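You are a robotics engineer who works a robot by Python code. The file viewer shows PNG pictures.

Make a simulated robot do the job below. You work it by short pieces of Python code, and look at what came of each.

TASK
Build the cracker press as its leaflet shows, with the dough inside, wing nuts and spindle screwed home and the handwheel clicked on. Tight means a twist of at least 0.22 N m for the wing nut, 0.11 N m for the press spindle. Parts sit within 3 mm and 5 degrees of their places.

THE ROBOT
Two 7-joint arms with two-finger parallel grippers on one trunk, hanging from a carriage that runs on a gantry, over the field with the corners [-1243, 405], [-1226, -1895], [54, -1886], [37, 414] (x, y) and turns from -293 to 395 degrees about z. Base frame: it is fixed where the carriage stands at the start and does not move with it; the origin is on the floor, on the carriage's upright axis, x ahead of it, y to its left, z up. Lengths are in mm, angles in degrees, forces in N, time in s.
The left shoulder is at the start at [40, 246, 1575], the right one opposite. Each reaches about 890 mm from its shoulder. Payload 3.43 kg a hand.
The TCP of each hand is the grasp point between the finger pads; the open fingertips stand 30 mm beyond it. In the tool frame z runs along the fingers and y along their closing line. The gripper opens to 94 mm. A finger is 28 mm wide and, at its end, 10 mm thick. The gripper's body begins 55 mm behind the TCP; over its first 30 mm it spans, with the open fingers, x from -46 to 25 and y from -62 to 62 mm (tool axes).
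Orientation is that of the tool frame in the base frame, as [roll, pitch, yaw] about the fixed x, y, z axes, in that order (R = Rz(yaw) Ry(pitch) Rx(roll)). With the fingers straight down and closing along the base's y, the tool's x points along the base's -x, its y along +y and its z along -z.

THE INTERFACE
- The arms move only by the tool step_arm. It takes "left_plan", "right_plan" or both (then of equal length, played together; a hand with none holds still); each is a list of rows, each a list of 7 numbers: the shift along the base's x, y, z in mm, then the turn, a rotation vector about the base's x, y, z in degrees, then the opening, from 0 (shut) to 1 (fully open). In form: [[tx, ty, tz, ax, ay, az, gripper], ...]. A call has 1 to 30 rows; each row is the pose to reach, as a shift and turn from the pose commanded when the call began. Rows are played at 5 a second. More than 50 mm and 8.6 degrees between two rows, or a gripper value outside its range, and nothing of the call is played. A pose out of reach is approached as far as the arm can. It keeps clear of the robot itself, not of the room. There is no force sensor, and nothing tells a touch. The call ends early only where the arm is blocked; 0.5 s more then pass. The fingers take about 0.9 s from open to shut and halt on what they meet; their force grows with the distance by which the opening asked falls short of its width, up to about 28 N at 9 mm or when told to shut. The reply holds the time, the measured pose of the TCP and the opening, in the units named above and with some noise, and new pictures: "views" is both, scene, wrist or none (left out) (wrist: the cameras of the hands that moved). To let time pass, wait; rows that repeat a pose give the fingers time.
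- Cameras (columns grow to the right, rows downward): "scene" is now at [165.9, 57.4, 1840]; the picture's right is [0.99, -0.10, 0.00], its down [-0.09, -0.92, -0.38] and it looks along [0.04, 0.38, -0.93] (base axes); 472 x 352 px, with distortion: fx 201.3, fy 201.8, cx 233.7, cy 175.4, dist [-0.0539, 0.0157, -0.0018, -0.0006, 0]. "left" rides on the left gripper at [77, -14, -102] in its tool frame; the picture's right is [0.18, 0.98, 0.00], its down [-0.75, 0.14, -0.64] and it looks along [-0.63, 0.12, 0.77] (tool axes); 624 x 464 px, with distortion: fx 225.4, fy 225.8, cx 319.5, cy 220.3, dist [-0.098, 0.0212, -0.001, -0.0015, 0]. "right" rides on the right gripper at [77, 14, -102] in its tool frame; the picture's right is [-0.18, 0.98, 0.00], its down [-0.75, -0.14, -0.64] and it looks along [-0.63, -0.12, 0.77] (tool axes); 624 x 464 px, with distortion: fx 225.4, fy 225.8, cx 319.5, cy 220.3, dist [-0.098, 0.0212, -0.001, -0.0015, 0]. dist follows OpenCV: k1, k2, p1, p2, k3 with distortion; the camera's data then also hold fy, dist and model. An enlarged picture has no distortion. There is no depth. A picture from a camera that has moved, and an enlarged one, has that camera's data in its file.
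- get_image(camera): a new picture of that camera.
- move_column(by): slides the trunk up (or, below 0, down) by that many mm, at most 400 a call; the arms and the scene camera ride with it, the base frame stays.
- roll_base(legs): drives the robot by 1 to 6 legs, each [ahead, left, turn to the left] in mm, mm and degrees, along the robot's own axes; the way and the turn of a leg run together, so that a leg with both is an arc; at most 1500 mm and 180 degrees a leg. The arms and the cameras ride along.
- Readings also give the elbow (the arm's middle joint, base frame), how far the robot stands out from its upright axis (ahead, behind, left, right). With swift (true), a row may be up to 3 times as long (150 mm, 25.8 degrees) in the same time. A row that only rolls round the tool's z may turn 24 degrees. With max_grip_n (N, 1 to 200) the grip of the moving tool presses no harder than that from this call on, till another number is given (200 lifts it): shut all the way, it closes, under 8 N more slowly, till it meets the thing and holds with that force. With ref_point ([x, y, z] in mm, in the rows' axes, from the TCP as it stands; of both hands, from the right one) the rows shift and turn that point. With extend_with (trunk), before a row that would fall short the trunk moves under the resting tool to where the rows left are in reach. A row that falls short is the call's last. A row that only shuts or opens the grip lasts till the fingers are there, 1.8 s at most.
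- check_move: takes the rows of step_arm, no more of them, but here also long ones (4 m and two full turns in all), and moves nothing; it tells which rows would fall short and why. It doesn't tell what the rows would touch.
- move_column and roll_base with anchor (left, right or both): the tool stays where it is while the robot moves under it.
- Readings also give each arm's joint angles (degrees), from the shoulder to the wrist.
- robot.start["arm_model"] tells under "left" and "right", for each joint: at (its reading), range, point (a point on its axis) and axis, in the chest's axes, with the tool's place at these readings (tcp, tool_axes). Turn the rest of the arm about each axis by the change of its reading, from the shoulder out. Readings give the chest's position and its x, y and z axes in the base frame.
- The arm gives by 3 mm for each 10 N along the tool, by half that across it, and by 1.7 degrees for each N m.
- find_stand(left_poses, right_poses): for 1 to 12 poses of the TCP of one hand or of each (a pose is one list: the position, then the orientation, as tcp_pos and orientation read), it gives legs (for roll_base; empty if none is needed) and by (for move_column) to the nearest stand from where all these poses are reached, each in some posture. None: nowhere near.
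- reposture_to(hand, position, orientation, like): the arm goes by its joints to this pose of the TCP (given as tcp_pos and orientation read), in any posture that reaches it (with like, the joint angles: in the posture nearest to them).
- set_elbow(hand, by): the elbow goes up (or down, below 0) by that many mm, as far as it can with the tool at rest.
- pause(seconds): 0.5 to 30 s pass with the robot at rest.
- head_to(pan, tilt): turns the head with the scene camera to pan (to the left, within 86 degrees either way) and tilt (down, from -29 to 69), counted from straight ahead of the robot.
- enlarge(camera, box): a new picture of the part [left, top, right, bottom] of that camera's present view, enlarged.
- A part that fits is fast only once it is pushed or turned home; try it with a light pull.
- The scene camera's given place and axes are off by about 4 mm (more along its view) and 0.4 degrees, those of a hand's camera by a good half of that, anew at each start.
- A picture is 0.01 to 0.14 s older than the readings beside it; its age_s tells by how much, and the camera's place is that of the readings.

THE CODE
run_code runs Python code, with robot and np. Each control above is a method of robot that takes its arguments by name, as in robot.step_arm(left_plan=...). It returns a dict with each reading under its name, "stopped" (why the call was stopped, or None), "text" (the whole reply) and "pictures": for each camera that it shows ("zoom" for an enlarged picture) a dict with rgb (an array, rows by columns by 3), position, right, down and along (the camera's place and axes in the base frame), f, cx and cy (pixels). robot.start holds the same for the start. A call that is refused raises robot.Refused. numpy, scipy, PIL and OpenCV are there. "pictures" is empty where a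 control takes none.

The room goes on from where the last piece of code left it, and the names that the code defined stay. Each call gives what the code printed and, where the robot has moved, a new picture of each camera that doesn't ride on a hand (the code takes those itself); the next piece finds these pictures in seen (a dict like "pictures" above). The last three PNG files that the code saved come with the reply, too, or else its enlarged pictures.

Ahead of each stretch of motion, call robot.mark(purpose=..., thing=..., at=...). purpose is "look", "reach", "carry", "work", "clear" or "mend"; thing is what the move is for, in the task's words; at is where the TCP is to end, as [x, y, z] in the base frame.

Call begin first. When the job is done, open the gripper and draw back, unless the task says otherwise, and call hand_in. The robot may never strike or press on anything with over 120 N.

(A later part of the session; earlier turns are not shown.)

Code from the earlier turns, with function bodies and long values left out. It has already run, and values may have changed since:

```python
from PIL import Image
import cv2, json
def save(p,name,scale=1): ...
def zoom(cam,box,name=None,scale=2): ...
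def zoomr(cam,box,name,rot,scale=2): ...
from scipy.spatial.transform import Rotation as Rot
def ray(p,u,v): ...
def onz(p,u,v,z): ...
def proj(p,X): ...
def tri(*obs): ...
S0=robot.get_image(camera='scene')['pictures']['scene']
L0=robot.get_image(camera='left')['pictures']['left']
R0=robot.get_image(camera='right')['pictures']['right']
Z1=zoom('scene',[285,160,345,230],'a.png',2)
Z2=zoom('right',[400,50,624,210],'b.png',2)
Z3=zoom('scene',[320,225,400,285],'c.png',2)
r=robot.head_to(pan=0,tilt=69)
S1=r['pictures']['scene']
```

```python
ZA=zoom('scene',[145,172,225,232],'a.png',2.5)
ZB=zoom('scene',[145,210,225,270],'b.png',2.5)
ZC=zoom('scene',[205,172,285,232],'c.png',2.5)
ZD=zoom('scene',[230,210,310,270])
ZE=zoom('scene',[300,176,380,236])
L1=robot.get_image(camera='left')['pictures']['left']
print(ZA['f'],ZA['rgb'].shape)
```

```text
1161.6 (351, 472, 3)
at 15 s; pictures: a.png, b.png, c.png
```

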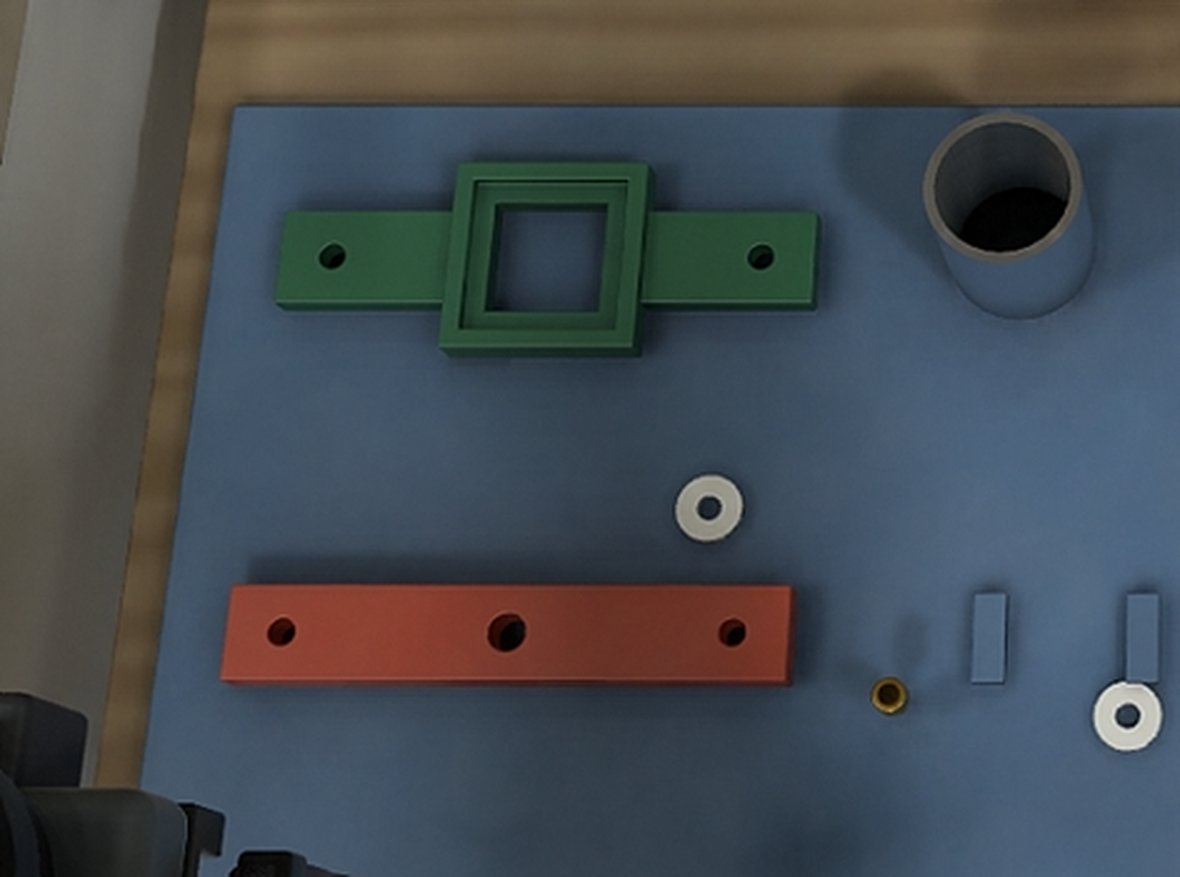

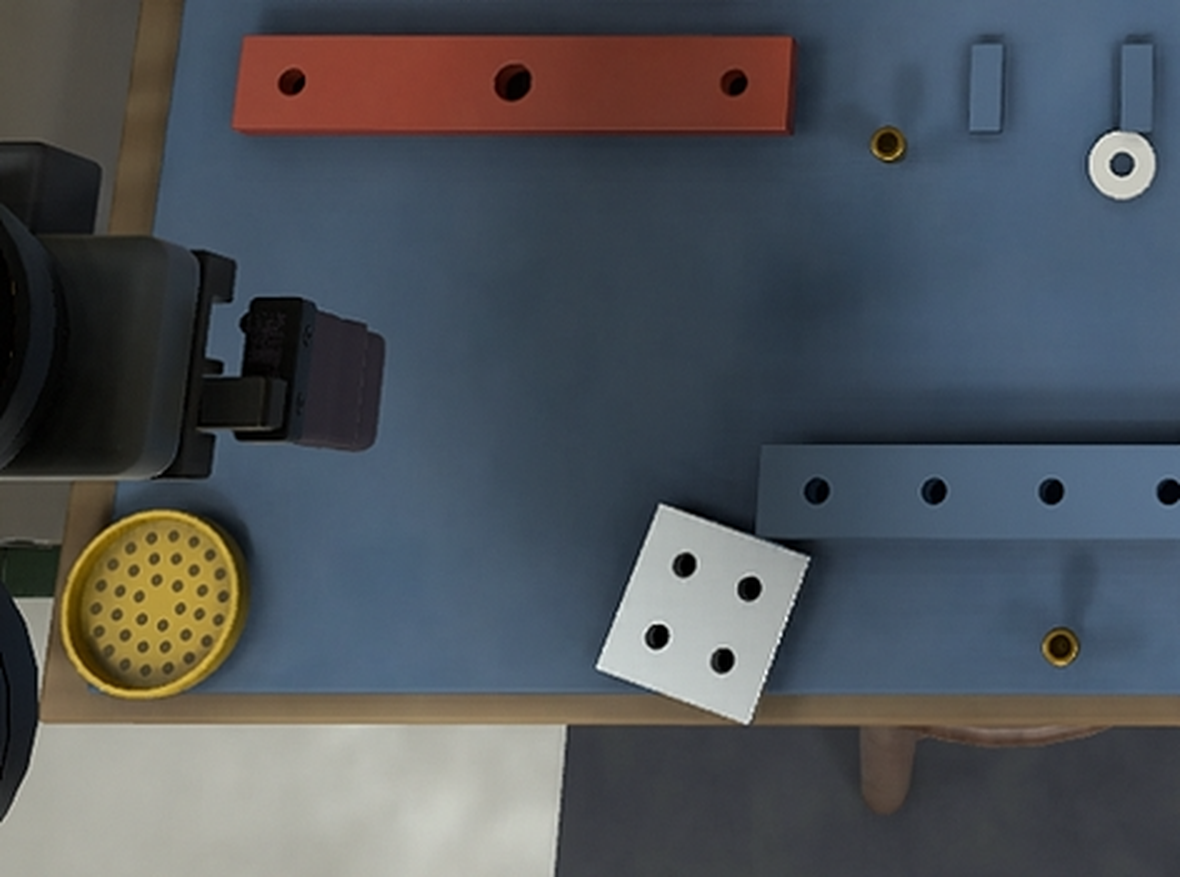

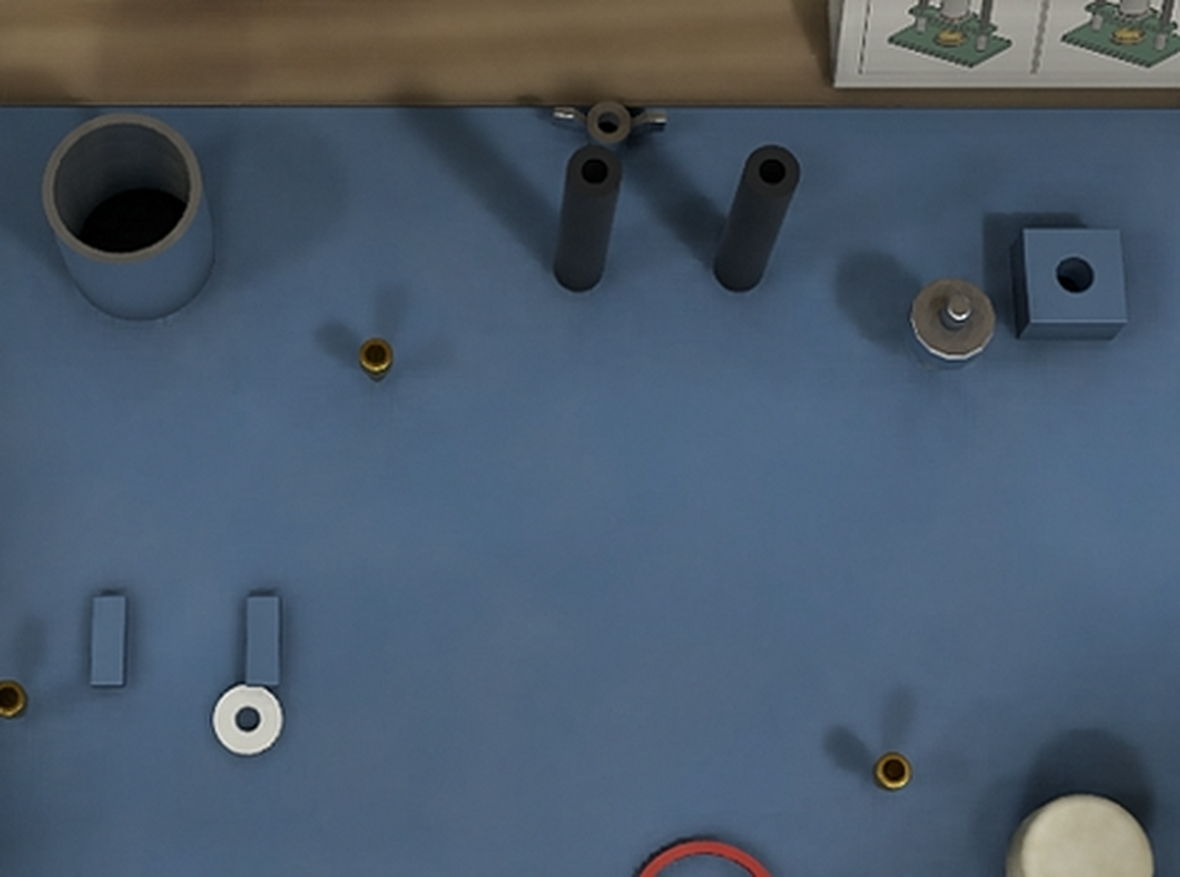

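```python
save(ZD,'a.png',2.5); save(ZE,'b.png',2.5); save(L1,'c.png',2)
```

```text
at 15 s; pictures: a.png, b.png, c.png
```

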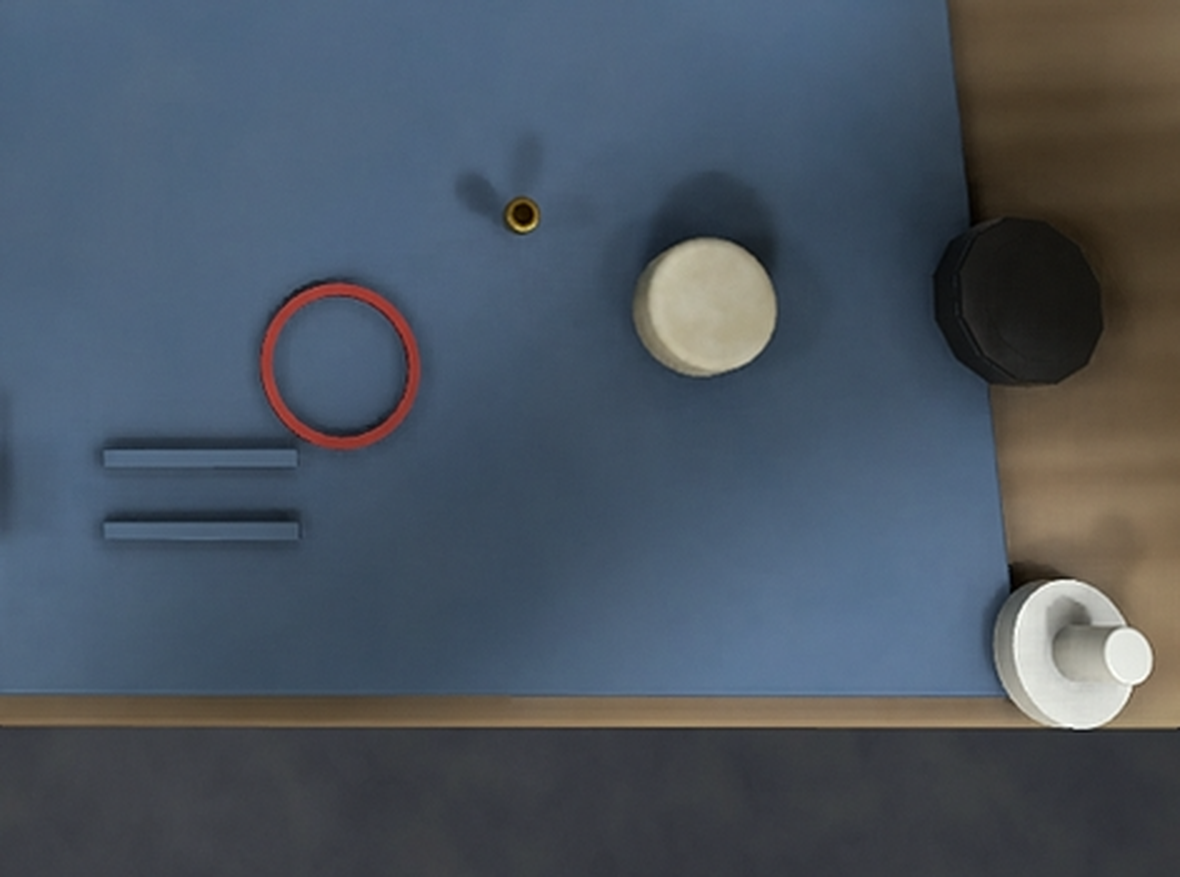

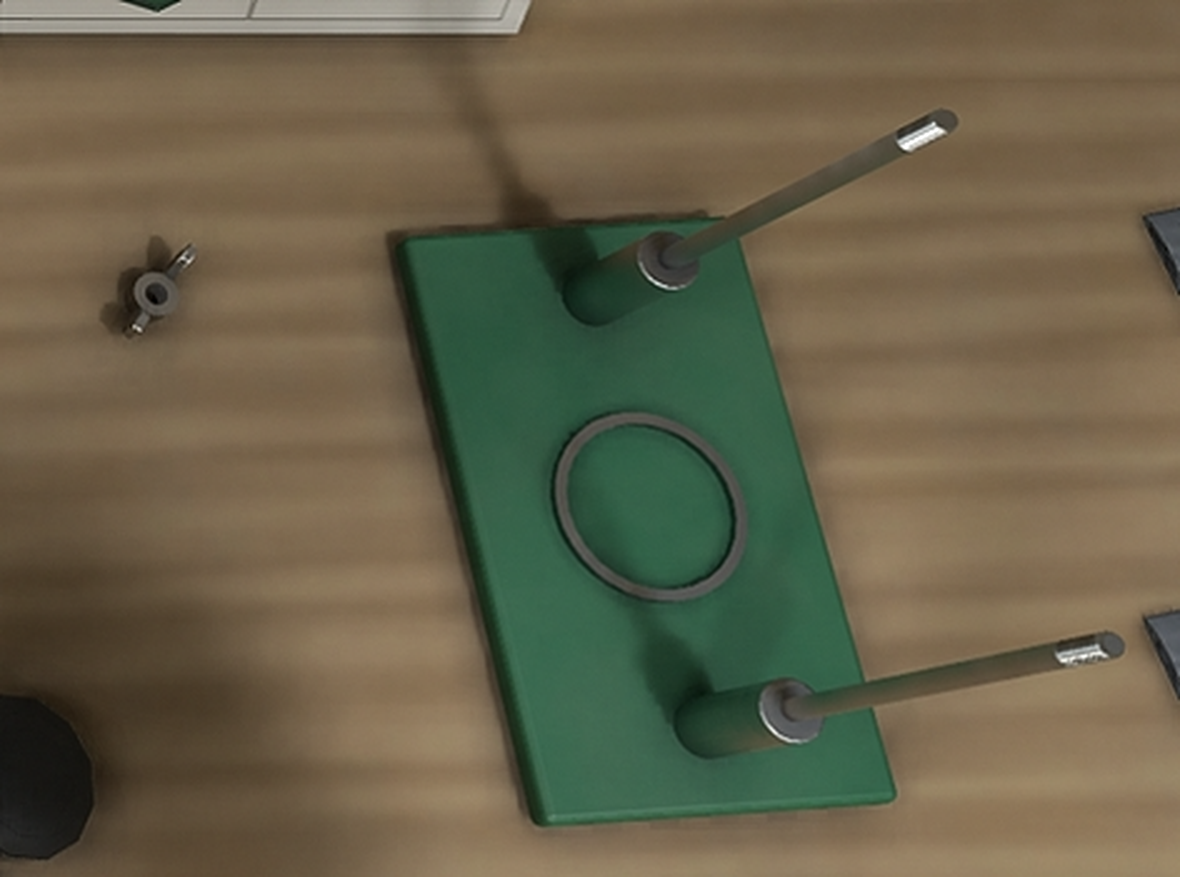

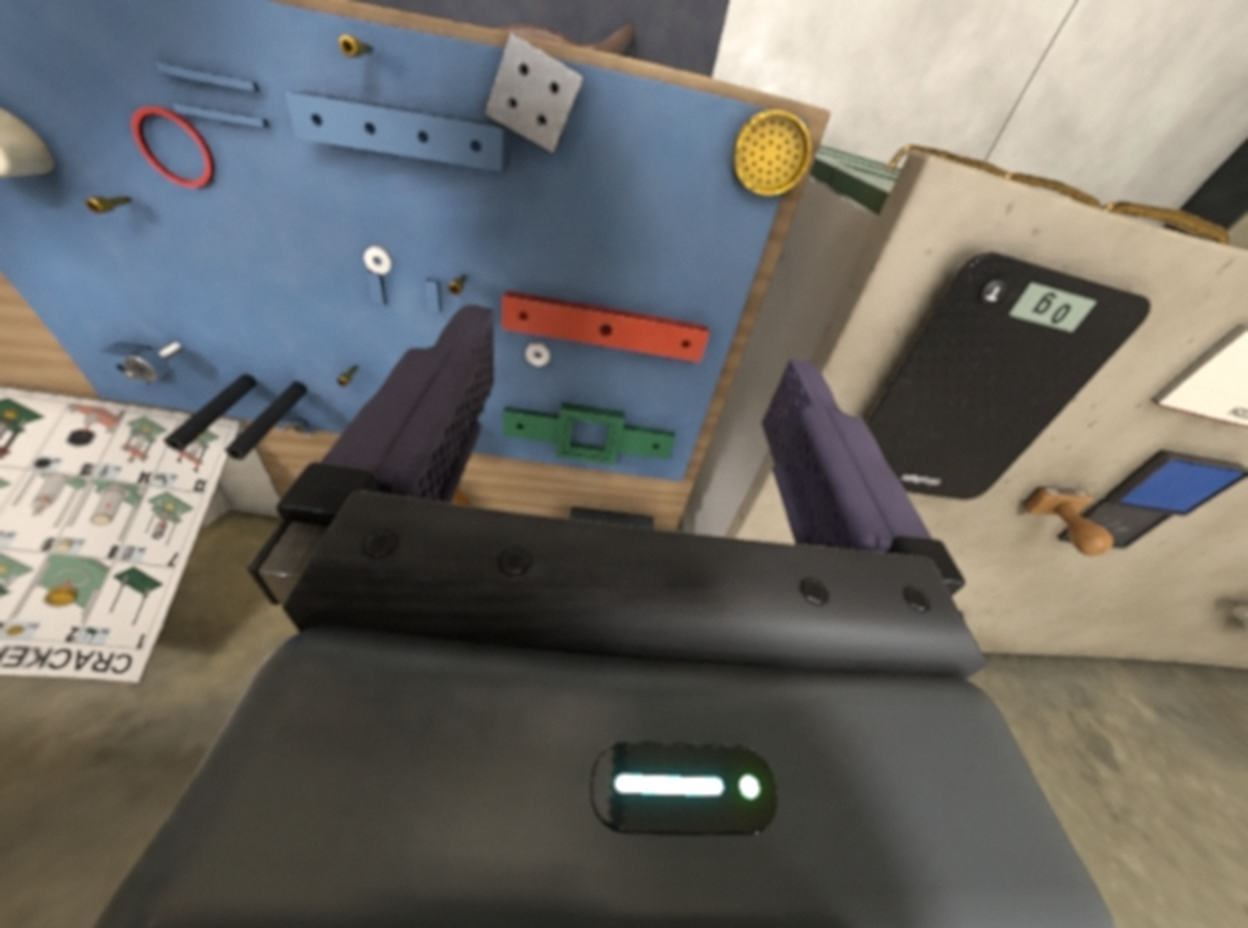

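```python
LA=zoom('left',[40,150,200,250],'a.png',2)
LB=zoom('left',[140,0,310,120],'b.png',2)
LC=zoom('left',[230,40,420,240],'c.png',2)
print(LA['rgb'].shape,LB['rgb'].shape,LC['rgb'].shape)
```

```text
(458, 624, 3) (458, 624, 3) (458, 624, 3)
at 15 s; pictures: a.png, b.png, c.png
```

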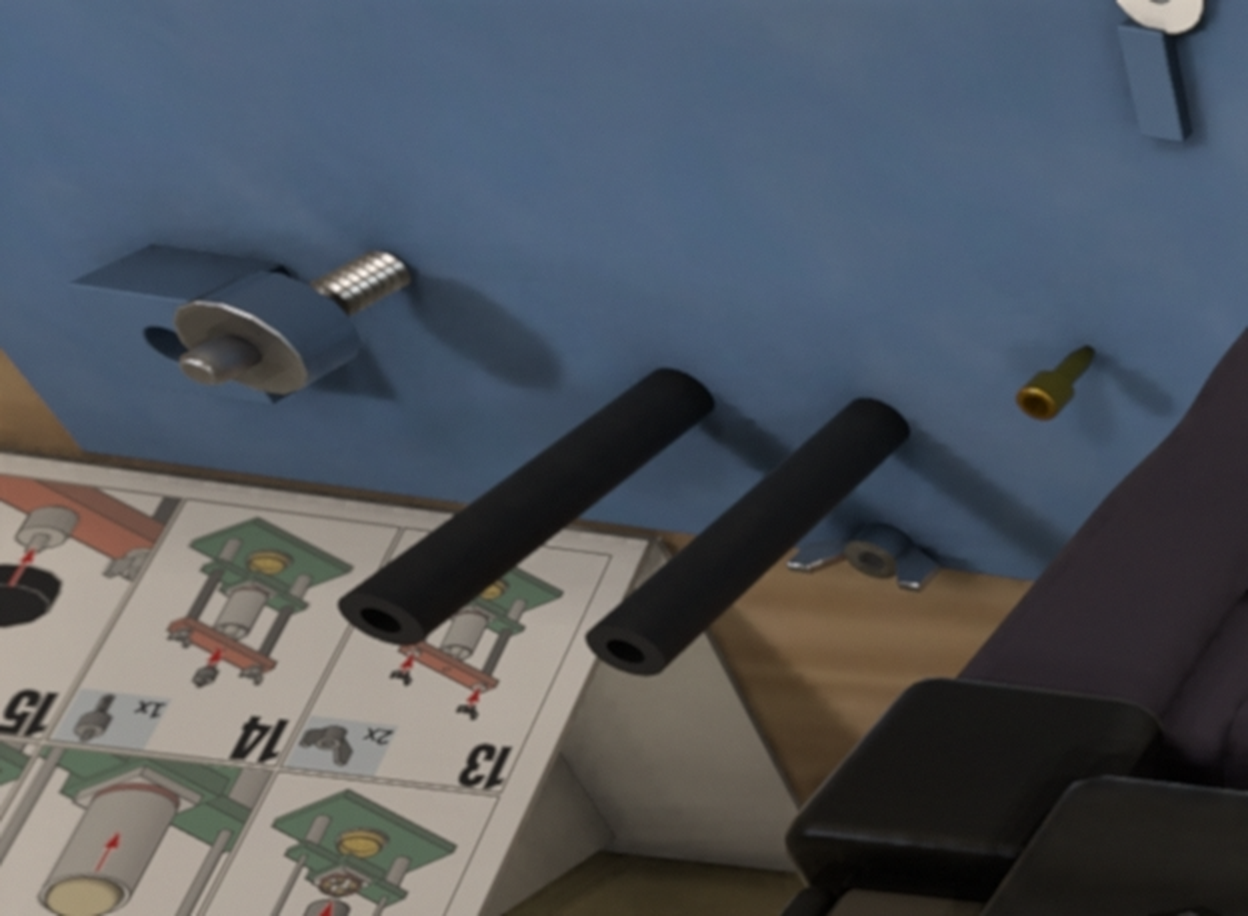

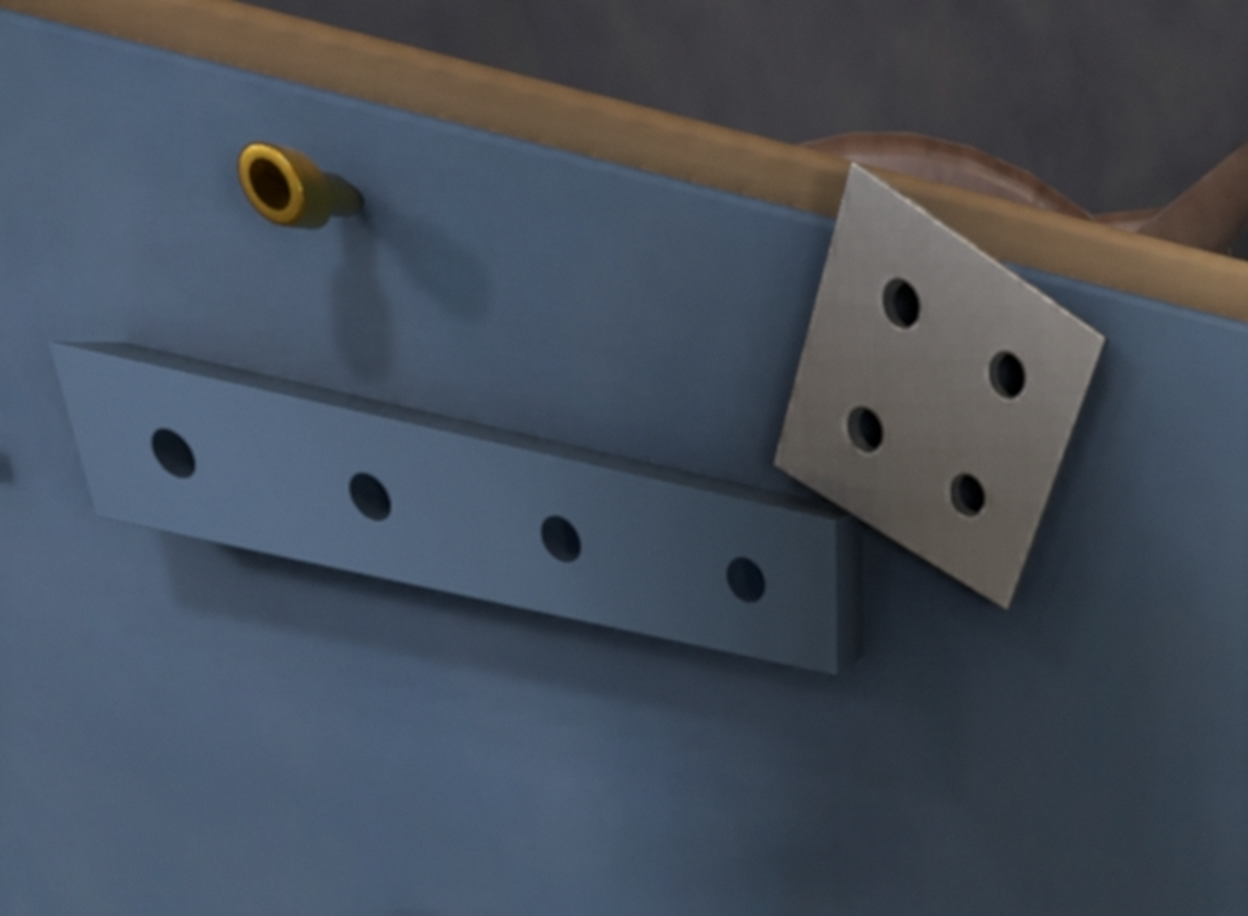

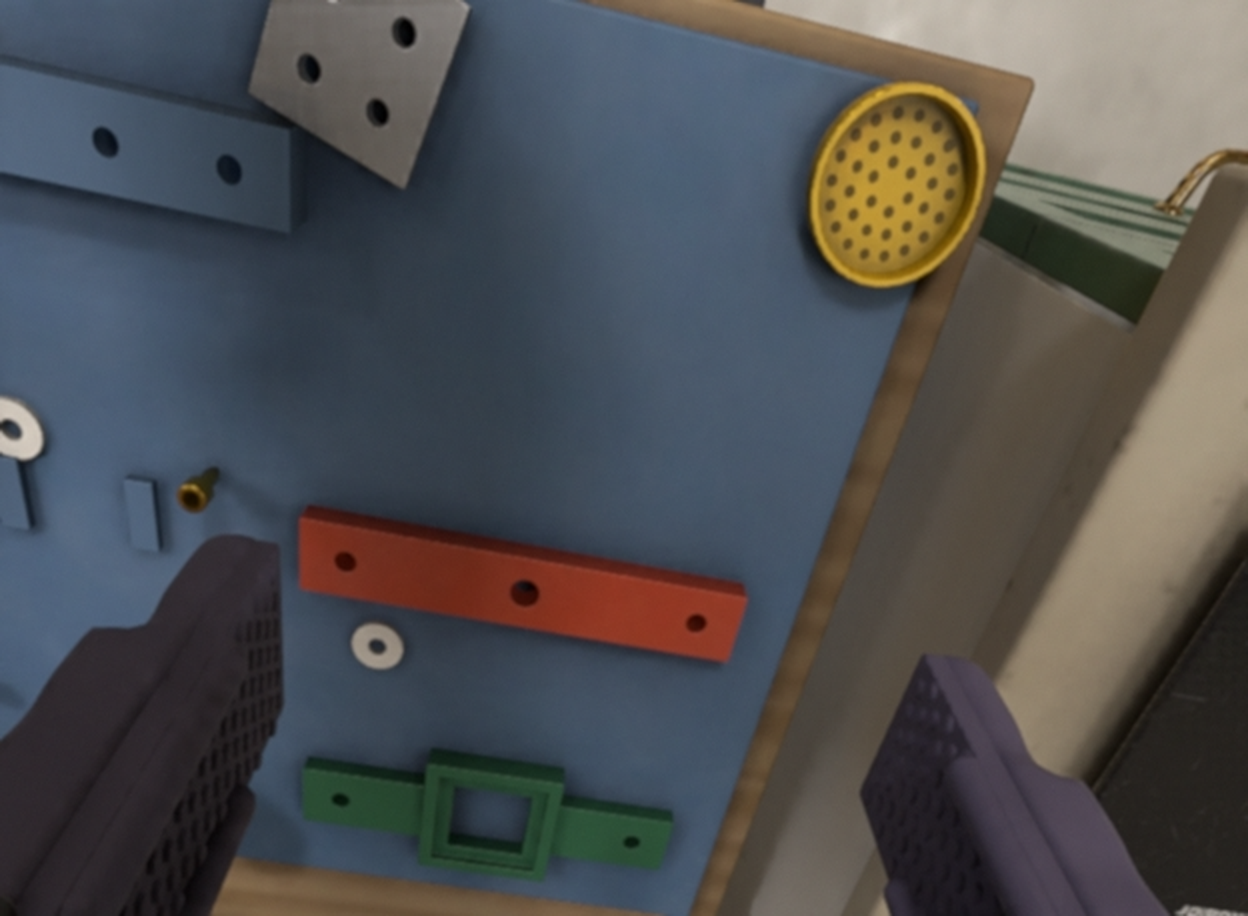

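```python
from scipy.optimize import least_squares
CAL={'scene':np.zeros(6),'left':np.zeros(6),'right':np.zeros(6)}
def cor(p,c=None):
    if c is None: c=CAL[p['cam']]
    Rm=np.stack([p['right'],p['down'],p['along']],1).astype(float)
    U,_,Vt=np.linalg.svd(Rm); Rm=U@Vt
    q=dict(p); q['position']=np.array(p['position'])+Rm@c[:3]
    R2=Rm@Rot.from_rotvec(np.radians(c[3:6])).as_matrix()
    q['right'],q['down'],q['along']=R2[:,0],R2[:,1],R2[:,2]
    return q
for p in (S0,S1,ZA,ZB,ZC,ZD,ZE,Z1,Z3): p['cam']='scene'
for p in (L0,L1,LA,LB,LC): p['cam']='left'
for p in (R0,Z2): p['cam']='right'
OBS=[]
def add(p,s,sig=0.7,**pts):
    for n,(U,V) in pts.items(): OBS.append((p,(U+.5)/s-.5,(V+.5)/s-.5,n,sig))
add(ZA,2.5,carL=(332,256),carR=(761,256),barL=(281,631),barC=(507,632),barR=(732,632),wA=(709,508),wB=(1127,715),n1=(889,695))
add(ZB,2.5,bask=(152,604),d1=(684,564),d2=(749,588),d3=(657,635),d4=(722,660),dc1=(660,504),dc2=(810,557),dc4=(749,724),dc3=(596,667),k1=(817,491),k2=(934,491),k3=(1051,491),k4=(1169,491),n2=(1060,647))
add(ZC,2.5,n3=(376,355),n4=(893,771),sp1=(594,170),sp2=(772,171),nutB=(608,122),spin=(958,306),blk=(1075,274))
add(ZD,2.5,n4=(522,215),gask=(341,365),dough=(712,305),wheel=(1026,301),plun=(1128,656))
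add(ZE,2.5,nutA=(156,294),pF=(946,120),pN=(1113,643),cF=(668,261),cN=(791,710),ring=(650,506))
add(LA,2,spin=(200,368),sp2=(380,617),sp1=(624,650),n3=(1038,401),nutB=(871,558))
add(LB,2,n2=(270,185),d4=(901,303),d3=(1007,374),d2=(865,429),d1=(968,494),dc4=(853,163),dc3=(1105,339),dc1=(1008,607),dc2=(775,464),k4=(173,452),k3=(370,496),k2=(561,538),k1=(746,579))
add(LC,2,bask=(897,185),barR=(345,561),barC=(525,593),barL=(696,623),wA=(377,646),carR=(341,799),carL=(631,842),n1=(192,497),wB=(10,429))
add(Z1,2,nutA=(99,288),pF=(556,103),pN=(685,444),cF=(428,224),cN=(531,520),ring=(440,394))
add(Z2,2,pN=(583,807),cN=(231,530),cF=(797,395),ring=(410,413))
add(L0,1,0.8,dough=(250,80),n4=(272,35),sp2=(439,25),spin=(378,80),blk=(377,113),nutA=(339,191),plun=(186,150),wheel=(254,146))
add(L1,2,0.8,gask=(173,147),n4=(93,205))
PT={}
def BA(verbose=True,fix=None):
    names=sorted({o[3] for o in OBS if sum(1 for q in OBS if q[3]==o[3])>1})
    for n in names:
        if n not in PT: PT[n]=tri(*[(cor(o[0]),o[1],o[2]) for o in OBS if o[3]==n])[0]
    ob=[o for o in OBS if o[3] in names]; idx={n:i for i,n in enumerate(names)}
    pics=[]; 
    for o in ob:
        if not any(o[0] is q for q in pics): pics.append(o[0])
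    grp=[[o for o in ob if o[0] is q] for q in pics]
    cams=['scene','left','right']
    pri={'scene':np.array([3,3,6,.3,.3,.3]),'left':np.array([1.7,1.7,3,.18,.18,.18]),'right':np.array([1.7,1.7,3,.18,.18,.18])}
    def res(x):
        C={c:x[6*i:6*i+6] for i,c in enumerate(cams)}; P=x[18:].reshape(-1,3); out=[]
        for q,g in zip(pics,grp):
            uv=proj(cor(q,C[q['cam']]),P[[idx[o[3]] for o in g]])
            out.append(((uv-np.array([[o[1],o[2]] for o in g]))/np.array([[o[4]] for o in g])).ravel())
        out+= [C[c]/pri[c] for c in cams]
        return np.concatenate(out)
    x0=np.concatenate([CAL[c] for c in cams]+[PT[n] for n in names])
    s=least_squares(res,x0,loss='soft_l1')
    for i,c in enumerate(cams): CAL[c]=s.x[6*i:6*i+6]
    for n in names: PT[n]=s.x[18+3*idx[n]:21+3*idx[n]]
    rr=s.fun[:2*len(ob)].reshape(-1,2); ol=[o for g in grp for o in g]
    print('rms',np.sqrt((rr**2).mean()),CAL)
    print('big',[(o[3],o[0]['cam'],r.round(1)) for o,r in zip(ol,rr) if np.abs(r).max()>2])
    if verbose:
        for n in names: print(n,PT[n].round(1))
BA()
print('shelf',tri((cor(S1),67,125),(cor(S0),0,128)))
for z in (1250,1300,1350,1400): print(z,onz(cor(S1),300,124,z),onz(cor(S0),300,108,z))
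```

```text
rms 0.34839469703237014 {'scene': array([ 2.79,  1.43,  1.99, -0.59,  0.07,  0.33]), 'left': array([-0.61,  0.12,  0.33, -0.08, -0.03,  0.02]), 'right': array([ 0.92,  0.36, -0.12, -0.11,  0.07, -0.01])}
big []
barC [-249.9  254.9  805.7]
barL [-329.8  254.6  805.2]
barR [-170.1  255.2  806.7]
bask [-358.3   78.1  791.7]
blk [264.9 385.6 822.8]
cF [612.3 363.8 845.1]
cN [624.2 204.5 843.9]
carL [-330.3  393.4  802.2]
carR [-171.2  394.8  801.6]
d1 [-175.1   92.5  802.1]
d2 [-152.2   85.2  802.9]
d3 [-182.3   69.7  802.2]
d4 [-159.6   62.4  803.1]
dc1 [-185.3  112.2  801.2]
dc2 [-132.4   95.4  802.2]
dc3 [-202.3   59.8  800.8]
dc4 [-149.2   42.7  801.6]
dough [254.4 179.9 821.8]
gask [128.5 160.5 798.1]
k1 [-129.2  116.4  816.4]
k2 [-89.4 116.6 817. ]
k3 [-49.7 116.9 817.6]
k4 [ -9.7 117.2 817.5]
n1 [-111.3  231.6  822.6]
n2 [-44.3  68.4 824.5]
n3 [ 13.  353.8 823.2]
n4 [190.4 209.4 825.6]
nutA [448.6 366.2 782.7]
nutB [ 98.5 449.3 803.2]
pF [ 611.6  364.  1008. ]
pN [ 623.6  204.6 1007.7]
plun [380.   69.1 833.2]
ring [616.2 283.5 794.5]
sp1 [ 86.9 396.  907. ]
sp2 [146.6 396.3 906.7]
spin [216.1 363.8 854.6]
wA [-184.3  301.8  795. ]
wB [-30.6 228.9 796.8]
wheel [368.9 183.9 802.3]
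shelf (array([-340.91,  360.34, 1465.62]), [15.94, 15.94])
1250 [ 260.27  500.84 1250.  ] [ 463.43  525.38 1250.  ]
1300 [ 240.94  465.5  1300.  ] [ 438.34  485.49 1300.  ]
1350 [ 221.6   430.16 1350.  ] [ 413.26  445.6  1350.  ]
1400 [ 202.27  394.82 1400.  ] [ 388.17  405.71 1400.  ]
at 15 s; pictures: none, as the robot has not moved
```

```python
AM=robot.start['arm_model']
def FK(hand,q):
    m=AM[hand]; R=np.eye(3); t=np.zeros(3); P=[];A=[]
    for i in range(7):
        p=R@np.array(m['point'][i])+t; a=R@np.array(m['axis'][i]); a/=np.linalg.norm(a); P.append(p);A.append(a)
        Ri=Rot.from_rotvec(a*np.radians(q[i]-m['at'][i])).as_matrix()
        R=Ri@R; t=Ri@(t-p)+p
    return R@np.array(m['tcp'])+t, R@np.array(m['tool_axes']).T, np.array(P),np.array(A)
ST=r
def chest(st): return np.array(st['chest position']),np.array(st['chest axes']).T
def FKb(hand,q,ch):
    c,C=ch; t,R,P,A=FK(hand,q); return c+C@t,C@R,P@C.T+c,A@C.T
t,R,P,A=FKb('right',ST['right_joint angles'],chest(ST)); print(t,R,P,A,sep='\n')
def draw(p,curves,name,scale=2,pts=(),crop=None):
    q=cor(p); im=cv2.resize(np.ascontiguousarray(p['rgb']).astype('uint8'),None,fx=scale,fy=scale,interpolation=cv2.INTER_CUBIC)
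    cols=[(255,0,0),(0,255,0),(0,255,255),(255,0,255),(255,255,0),(255,128,0)]
    for i,c in enumerate(curves):
        uv=(proj(q,c)+.5)*scale-.5
        cv2.polylines(im,[np.round(uv*16).astype(np.int32)],False,cols[i%6],1,cv2.LINE_AA,4)
    for X in pts:
        uv=(proj(q,X)[0]+.5)*scale-.5; cv2.drawMarker(im,(int(round(uv[0])),int(round(uv[1]))),(255,0,0),cv2.MARKER_CROSS,10,1)
    if crop: im=im[crop[1]:crop[3],crop[0]:crop[2]]
    Image.fromarray(im).save(name)
def circ(c,r,a=(0,0,1),n=72):
    a=np.array(a,float);a/=np.linalg.norm(a); u=np.cross(a,[0,1,0]) if abs(a[1])<.9 else np.cross(a,[1,0,0]); u/=np.linalg.norm(u); v=np.cross(a,u)
    th=np.linspace(0,2*np.pi,n+1); return np.array(c)+r*(np.outer(np.cos(th),u)+np.outer(np.sin(th),v))
def zoom(cam,box,name=None,scale=2):
    r=robot.enlarge(camera=cam,box=[int(round(b)) for b in box]); p=r['pictures']['zoom']; p['cam']=cam
    if name: save(p,name,scale)
    return p
W=zoom('scene',[360,235,465,315])
def rect(t,R,x0,x1,y0,y1,z): return np.array([t+R@np.array([x,y,z]) for x,y in((x0,y0),(x1,y0),(x1,y1),(x0,y1),(x0,y0))])
draw(W,[np.vstack([P[3:],t]),circ(P[5]+A[5]*60,40,A[5]),circ(P[5]-A[5]*60,40,A[5]),circ(P[4]+A[4]*40,40,A[4]),circ(P[4]-A[4]*40,40,A[4]),rect(t,R,-46,25,-62,62,-85)],'a.png',2.5)
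t,R,P,A=FKb('left',ST['left_joint angles'],chest(ST))
W2=zoom('scene',[85,205,185,295])
draw(W2,[np.vstack([P[3:],t]),circ(P[5]+A[5]*60,40,A[5]),circ(P[5]-A[5]*60,40,A[5]),circ(P[4]+A[4]*40,40,A[4]),circ(P[4]-A[4]*40,40,A[4]),rect(t,R,-46,25,-62,62,-85),rect(t,R,-46,25,-62,62,-120)],'b.png',2.5)
```

```text
[ 544.28   20.1  1090.55]
[[-1.   -0.02 -0.  ]
 [-0.02  1.    0.  ]
 [ 0.    0.   -1.  ]]
[[ 205.84  -87.95 1574.4 ]
 [ 278.83  -86.96 1574.4 ]
 [ 255.93 -108.87 1477.81]
 [ 228.19 -144.89 1243.01]
 [ 469.36    4.91 1265.09]
 [ 544.47   20.03 1280.55]
 [ 544.41   20.05 1225.55]]
[[ 1.    0.01  0.  ]
 [ 0.01 -0.98  0.22]
 [-0.23 -0.22 -0.95]
 [ 0.52 -0.85  0.07]
 [ 0.19  0.04 -0.98]
 [ 0.2  -0.98 -0.  ]
 [-0.    0.   -1.  ]]
at 15 s; pictures: a.png, b.png
```

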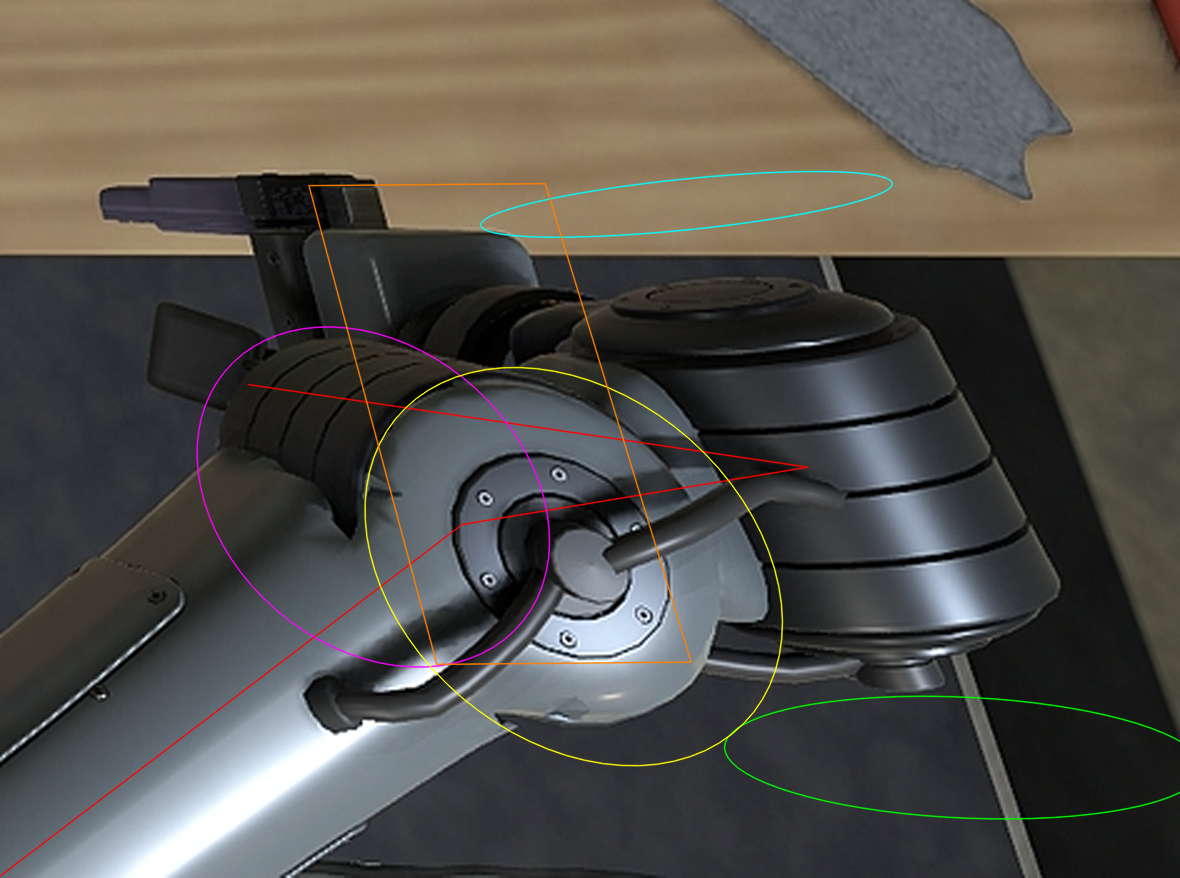

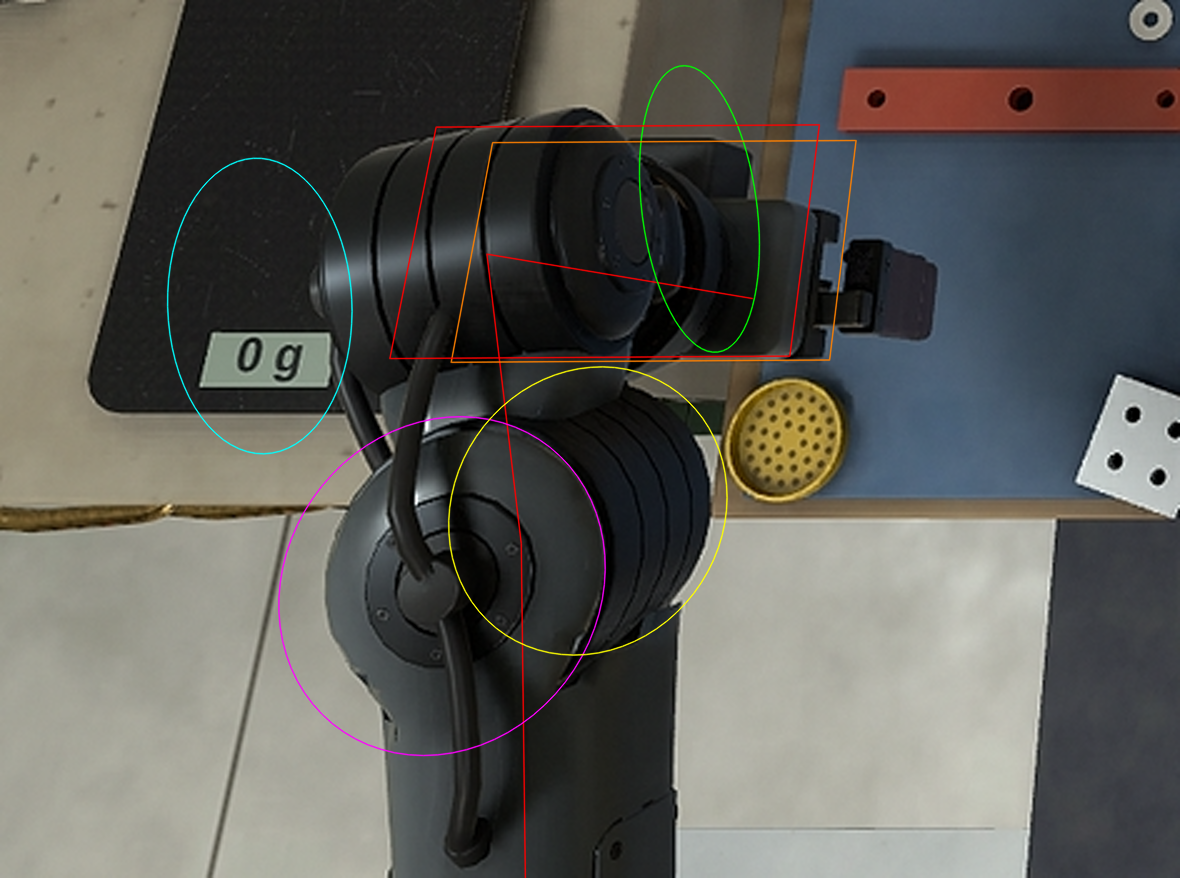

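```python
def Rdown(yaw):  # tool x points along base direction yaw
    return Rot.from_euler('xyz',[180,0,yaw],degrees=True).as_matrix()
RNG=np.array(AM['right']['range'])
def IK(pos,Rt,ch,q0,w=0.02,free7=False):
    def f(q):
        t,R,P,A=FKb('right',q,ch)
        e=np.degrees(Rot.from_matrix(Rt@R.T).as_rotvec())
        if free7: e=np.degrees(np.cross(R[:,2],Rt[:,2]))
        return np.concatenate([t-pos,e*3,w*(q-q0)])
    s=least_squares(f,np.clip(q0,RNG[:,0]+3.1,RNG[:,1]-3.1),bounds=(RNG[:,0]+3,RNG[:,1]-3),max_nfev=60)
    return s.x,np.linalg.norm(s.fun[:6])
TG=dict(bask=(-358,78,820),car=(-250,394,822),die=(-167,77,820),n2=(-44,68,845),nutB=(98,449,820),plun=(380,69,850),low=(617,284,825),far=(612,364,1060),farlow=(612,364,960),near=(624,205,1060))
for hd,y0,zc in [(115,-130,1350),(120,-150,1350),(125,-150,1350),(125,-170,1320),(130,-180,1330),(120,-110,1370)]:
    ch=(np.array([35,y0,zc]),Rot.from_euler('z',hd,degrees=True).as_matrix())
    print('--',hd,y0,zc,'shoulder',(ch[0]+ch[1]@[40,-246,0]).round())
    for n,p in TG.items():
        q,e=IK(np.array(p,float),Rdown(180),ch,np.array([30,30,0,80,0,-80,0.]),free7=True)
        t,R,P,A=FKb('right',q,ch)
        print(n,round(e,1),q[:6].round(),'elb',P[3].round(),'D',round(np.linalg.norm(P[5]-P[1])))
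print(robot.find_stand(right_poses=[list(p)+[180,0,200] for p in TG.values()])['text'])
```

```text
-- 115 -130 1350 shoulder [ 241.   10. 1350.]
bask 43.8 [ 25. -20. -61.  56. -32. -70.] elb [  52.   82. 1077.] D 639
car 5.6 [ 51. -20. -20.  15. -10. -67.] elb [  16.  196. 1176.] D 701
die 0.0 [  1.  -3. -53.  91. -11. -94.] elb [ 189.   16. 1014.] D 535
n2 0.0 [-12.  12. -49. 115.  -9. -98.] elb [ 308.  -15. 1017.] D 429
nutB 0.0 [ 12.   1.   6.  81.   2. -93.] elb [ 210.  105. 1025.] D 573
plun 7.7 [-35. -20.  37. 128.  81. -97.] elb [ 222. -182. 1070.] D 346
low 0.0 [  2.  13.  75.  80.  17. -93.] elb [ 326.   73. 1026.] D 573
far 40.7 [   8.   23.   70.  100.    0. -112.] elb [ 361.  125. 1053.] D 497
farlow 0.0 [   5.   24.   64.   87.   16. -111.] elb [ 373.  113. 1053.] D 550
near 54.1 [   0.    8.   88.  120.    0. -112.] elb [ 311.   46. 1019.] D 402
-- 120 -150 1350 shoulder [ 228.    8. 1350.]
bask 29.2 [ 29. -20. -54.  51. -38. -72.] elb [  25.   81. 1087.] D 645
car 0.1 [ 50. -16. -13.  17.  -0. -70.] elb [   5.  188. 1167.] D 701
die 0.0 [  0.  -2. -48.  93.  -9. -95.] elb [ 189.   12. 1012.] D 526
n2 0.0 [-15.  13. -43. 117.  -6. -97.] elb [ 307.  -18. 1020.] D 421
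nutB 0.0 [ 11.   3.  13.  81.   3. -93.] elb [ 200.  102. 1024.] D 572
plun 0.0 [-63.   5.  43. 128. -71. -48.] elb [ 418. -216. 1177.] D 351
low 0.0 [  2.  15.  81.  78.  17. -93.] elb [ 322.   78. 1031.] D 583
far 38.0 [   6.   25.   76.   97.    0. -112.] elb [ 358.  128. 1060.] D 511
farlow 0.0 [   3.   26.   71.   84.   17. -110.] elb [ 367.  116. 1059.] D 561
near 52.8 [  -1.   10.   94.  118.    0. -112.] elb [ 311.   49. 1023.] D 416
-- 125 -150 1350 shoulder [ 214.   24. 1350.]
bask 15.0 [ 30. -20. -48.  49. -39. -75.] elb [   2.   86. 1091.] D 649
car 0.0 [ 40. -10. -13.  38.  -3. -79.] elb [  23.  179. 1115.] D 683
die 0.0 [ -2.   1. -45.  96.  -9. -95.] elb [ 191.   24. 1011.] D 513
n2 0.0 [-17.  15. -41. 119.  -5. -97.] elb [ 312.   -0. 1025.] D 409
nutB 0.0 [  8.   3.  18.  86.   5. -94.] elb [ 193.  100. 1019.] D 556
plun 0.0 [-63.  -4.  49. 127. -72. -47.] elb [ 380. -218. 1178.] D 355
low 0.0 [ -0.  15.  89.  77.  18. -92.] elb [ 313.   92. 1032.] D 585
far 37.9 [   3.   26.   84.   97.    0. -112.] elb [ 349.  139. 1060.] D 511
farlow 0.0 [  -1.   26.   79.   84.   17. -110.] elb [ 357.  127. 1059.] D 561
near 52.0 [  -2.   11.  101.  116.    0. -112.] elb [ 304.   64. 1024.] D 423
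-- 125 -170 1320 shoulder [ 214.    4. 1320.]
bask 13.5 [ 39. -20. -50.  44. -61. -69.] elb [ -21.   98. 1092.] D 638
car 0.0 [ 42. -10. -11.  40.  -3. -82.] elb [  22.  168. 1092.] D 680
die 0.0 [  -1.   -0.  -42.  100.   -7. -100.] elb [186.   4. 981.] D 496
n2 0.0 [ -17.   13.  -38.  123.   -2. -102.] elb [305. -22. 993.] D 390
nutB 0.0 [ 11.   4.  18.  86.   7. -97.] elb [191.  99. 994.] D 555
plun 0.1 [-63.   2.  52. 131. -81. -44.] elb [ 409. -216. 1149.] D 332
low 0.0 [ -1.  18.  86.  79.  19. -97.] elb [ 323.   78. 1006.] D 578
far 46.8 [   4.   29.   82.   96.    0. -112.] elb [ 357.  134. 1040.] D 514
farlow 2.7 [   4.   28.   82.   84.    0. -112.] elb [ 355.  131. 1038.] D 562
near 63.1 [  -2.   14.   99.  118.    0. -112.] elb [313.  53. 998.] D 416
-- 130 -180 1330 shoulder [ 198.    9. 1330.]
bask 0.0 [ 24. -20. -38.  57.  -7. -88.] elb [  -1.   38. 1055.] D 645
car 0.0 [ 38.  -5.  -7.  45.  -3. -83.] elb [  21.  164. 1085.] D 671
die 0.0 [ -3.   2. -38. 102.  -6. -98.] elb [188.   6. 990.] D 490
n2 0.0 [-20.  14. -34. 124.  -0. -99.] elb [ 307.  -18. 1009.] D 386
nutB 0.0 [  9.   5.  25.  86.   8. -96.] elb [ 180.   97. 1002.] D 553
plun 0.0 [-63.  -4.  55. 128. -78. -43.] elb [ 387. -217. 1160.] D 348
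low 0.0 [ -2.  19.  93.  75.  19. -94.] elb [ 316.   89. 1021.] D 592
far 40.2 [   0.   31.   89.   93.    0. -112.] elb [ 351.  140. 1056.] D 529
farlow 0.0 [  -3.   31.   84.   80.   17. -111.] elb [ 358.  128. 1054.] D 574
near 57.3 [  -4.   15.  106.  114.    0. -112.] elb [ 309.   60. 1013.] D 436
-- 120 -110 1370 shoulder [ 228.   48. 1370.]
bask 33.9 [ 25. -20. -59.  52. -32. -70.] elb [  33.  104. 1097.] D 647
car 0.0 [ 40. -16. -19.  32.  -2. -74.] elb [  25.  197. 1141.] D 690
die 0.0 [  0.  -1. -53.  91. -11. -92.] elb [ 193.   50. 1032.] D 535
n2 0.0 [-13.  16. -50. 114. -10. -94.] elb [ 316.   31. 1042.] D 432
nutB 0.0 [  5.   1.  11.  86.   3. -91.] elb [ 209.  105. 1035.] D 555
plun 0.0 [-63.  -8.  45. 125. -64. -49.] elb [ 354. -217. 1196.] D 364
low 0.0 [  1.  11.  86.  79.  17. -90.] elb [ 308.  101. 1044.] D 577
far 35.6 [   4.   20.   80.  102.    0. -112.] elb [ 343.  142. 1064.] D 490
farlow 0.0 [  -0.   21.   74.   88.   18. -109.] elb [ 354.  129. 1064.] D 544
near 46.1 [  -1.    7.   98.  119.    0. -112.] elb [ 297.   75. 1038.] D 411
legs: [[81.3, -5.0, 0.0], [0.0, 0.0, 60.0]]
by: -300.0
at 15 s; pictures: scene
```

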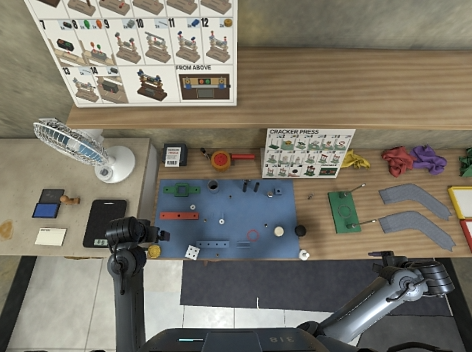

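```python
def up(U,V,s): return ((U+.5)/s-.5,(V+.5)/s-.5)
X,e=tri((cor(W2),*up(268,358,2.5)),(cor(L1),*up(1053,308,2))); print('scale display',X,e)
X,e=tri((cor(S1),*up(161,496,2.5)),(cor(L1),*up(1092,537,2))); print('stamp top',X,e)
X,e=tri((cor(S1),*up(137,543,2.5)),(cor(L1),*up(1165,452,2))); print('pad corner',X,e)
for z in (850,900,950):
    print(z,'S',onz(cor(S1),*up(348,500,2.5),z),'L',onz(cor(L1),*up(915,152,2),z),onz(cor(L1),*up(745,530,2),z))
SH=zoom('scene',[60,95,140,155],'a.png',2)
LF=zoom('scene',[255,110,365,190],'b.png',2)
R1=robot.get_image(camera='right')['pictures']['right'];R1['cam']='right'
print('leaf top left',tri((cor(S1),*up(668,322,2.5)),(cor(L1),*up(138,680,2))))
t,R,P,A=FKb('right',ST['right_joint angles'],chest(ST))
tt=np.array(ST['right_tcp_pos']);RR=Rot.from_euler('xyz',ST['right_orientation'],degrees=True).as_matrix()
# camera body in the start picture
t0=np.array([543.3,14.1,1091.4]);Rt0=Rdown(180)
cp=np.array([77,14,-102.]);cr=np.array([-.18,.98,0]);cd=np.array([-.75,-.14,-.64]);ca=np.array([-.63,-.12,.77])
def cbox(h,b): return np.array([t0+Rt0@(cp+cr*a*h+cd*c*h-ca*b) for a,c in((-1,-1),(1,-1),(1,1),(-1,1),(-1,-1))])
draw(Z3,[cbox(12,0),cbox(12,20),rect(t0,Rt0,-46,25,-62,62,-55),rect(t0,Rt0,-46,25,-62,62,-115)],'c.png',2.5)
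```

```text
scale display [-558.31  112.66  918.95] [0.6, 0.6]
stamp top [-756.4   298.91  954.64] [1.88, 1.88]
pad corner [-824.95  219.27  899.75] [2.12, 2.12]
850 S [-450.2   324.09  850.  ] L [-441.22   50.19  850.  ] [-460.82  467.02  850.  ]
900 S [-425.69  312.03  900.  ] L [-413.62   50.81  900.  ] [-430.49  409.44  900.  ]
950 S [-401.19  299.97  950.  ] L [-386.02   51.43  950.  ] [-400.15  351.86  950.  ]
leaf top left (array([ 182.31,  616.66, 1046.86]), [0.99, 0.99])
at 15 s; pictures: a.png, b.png, c.png
```

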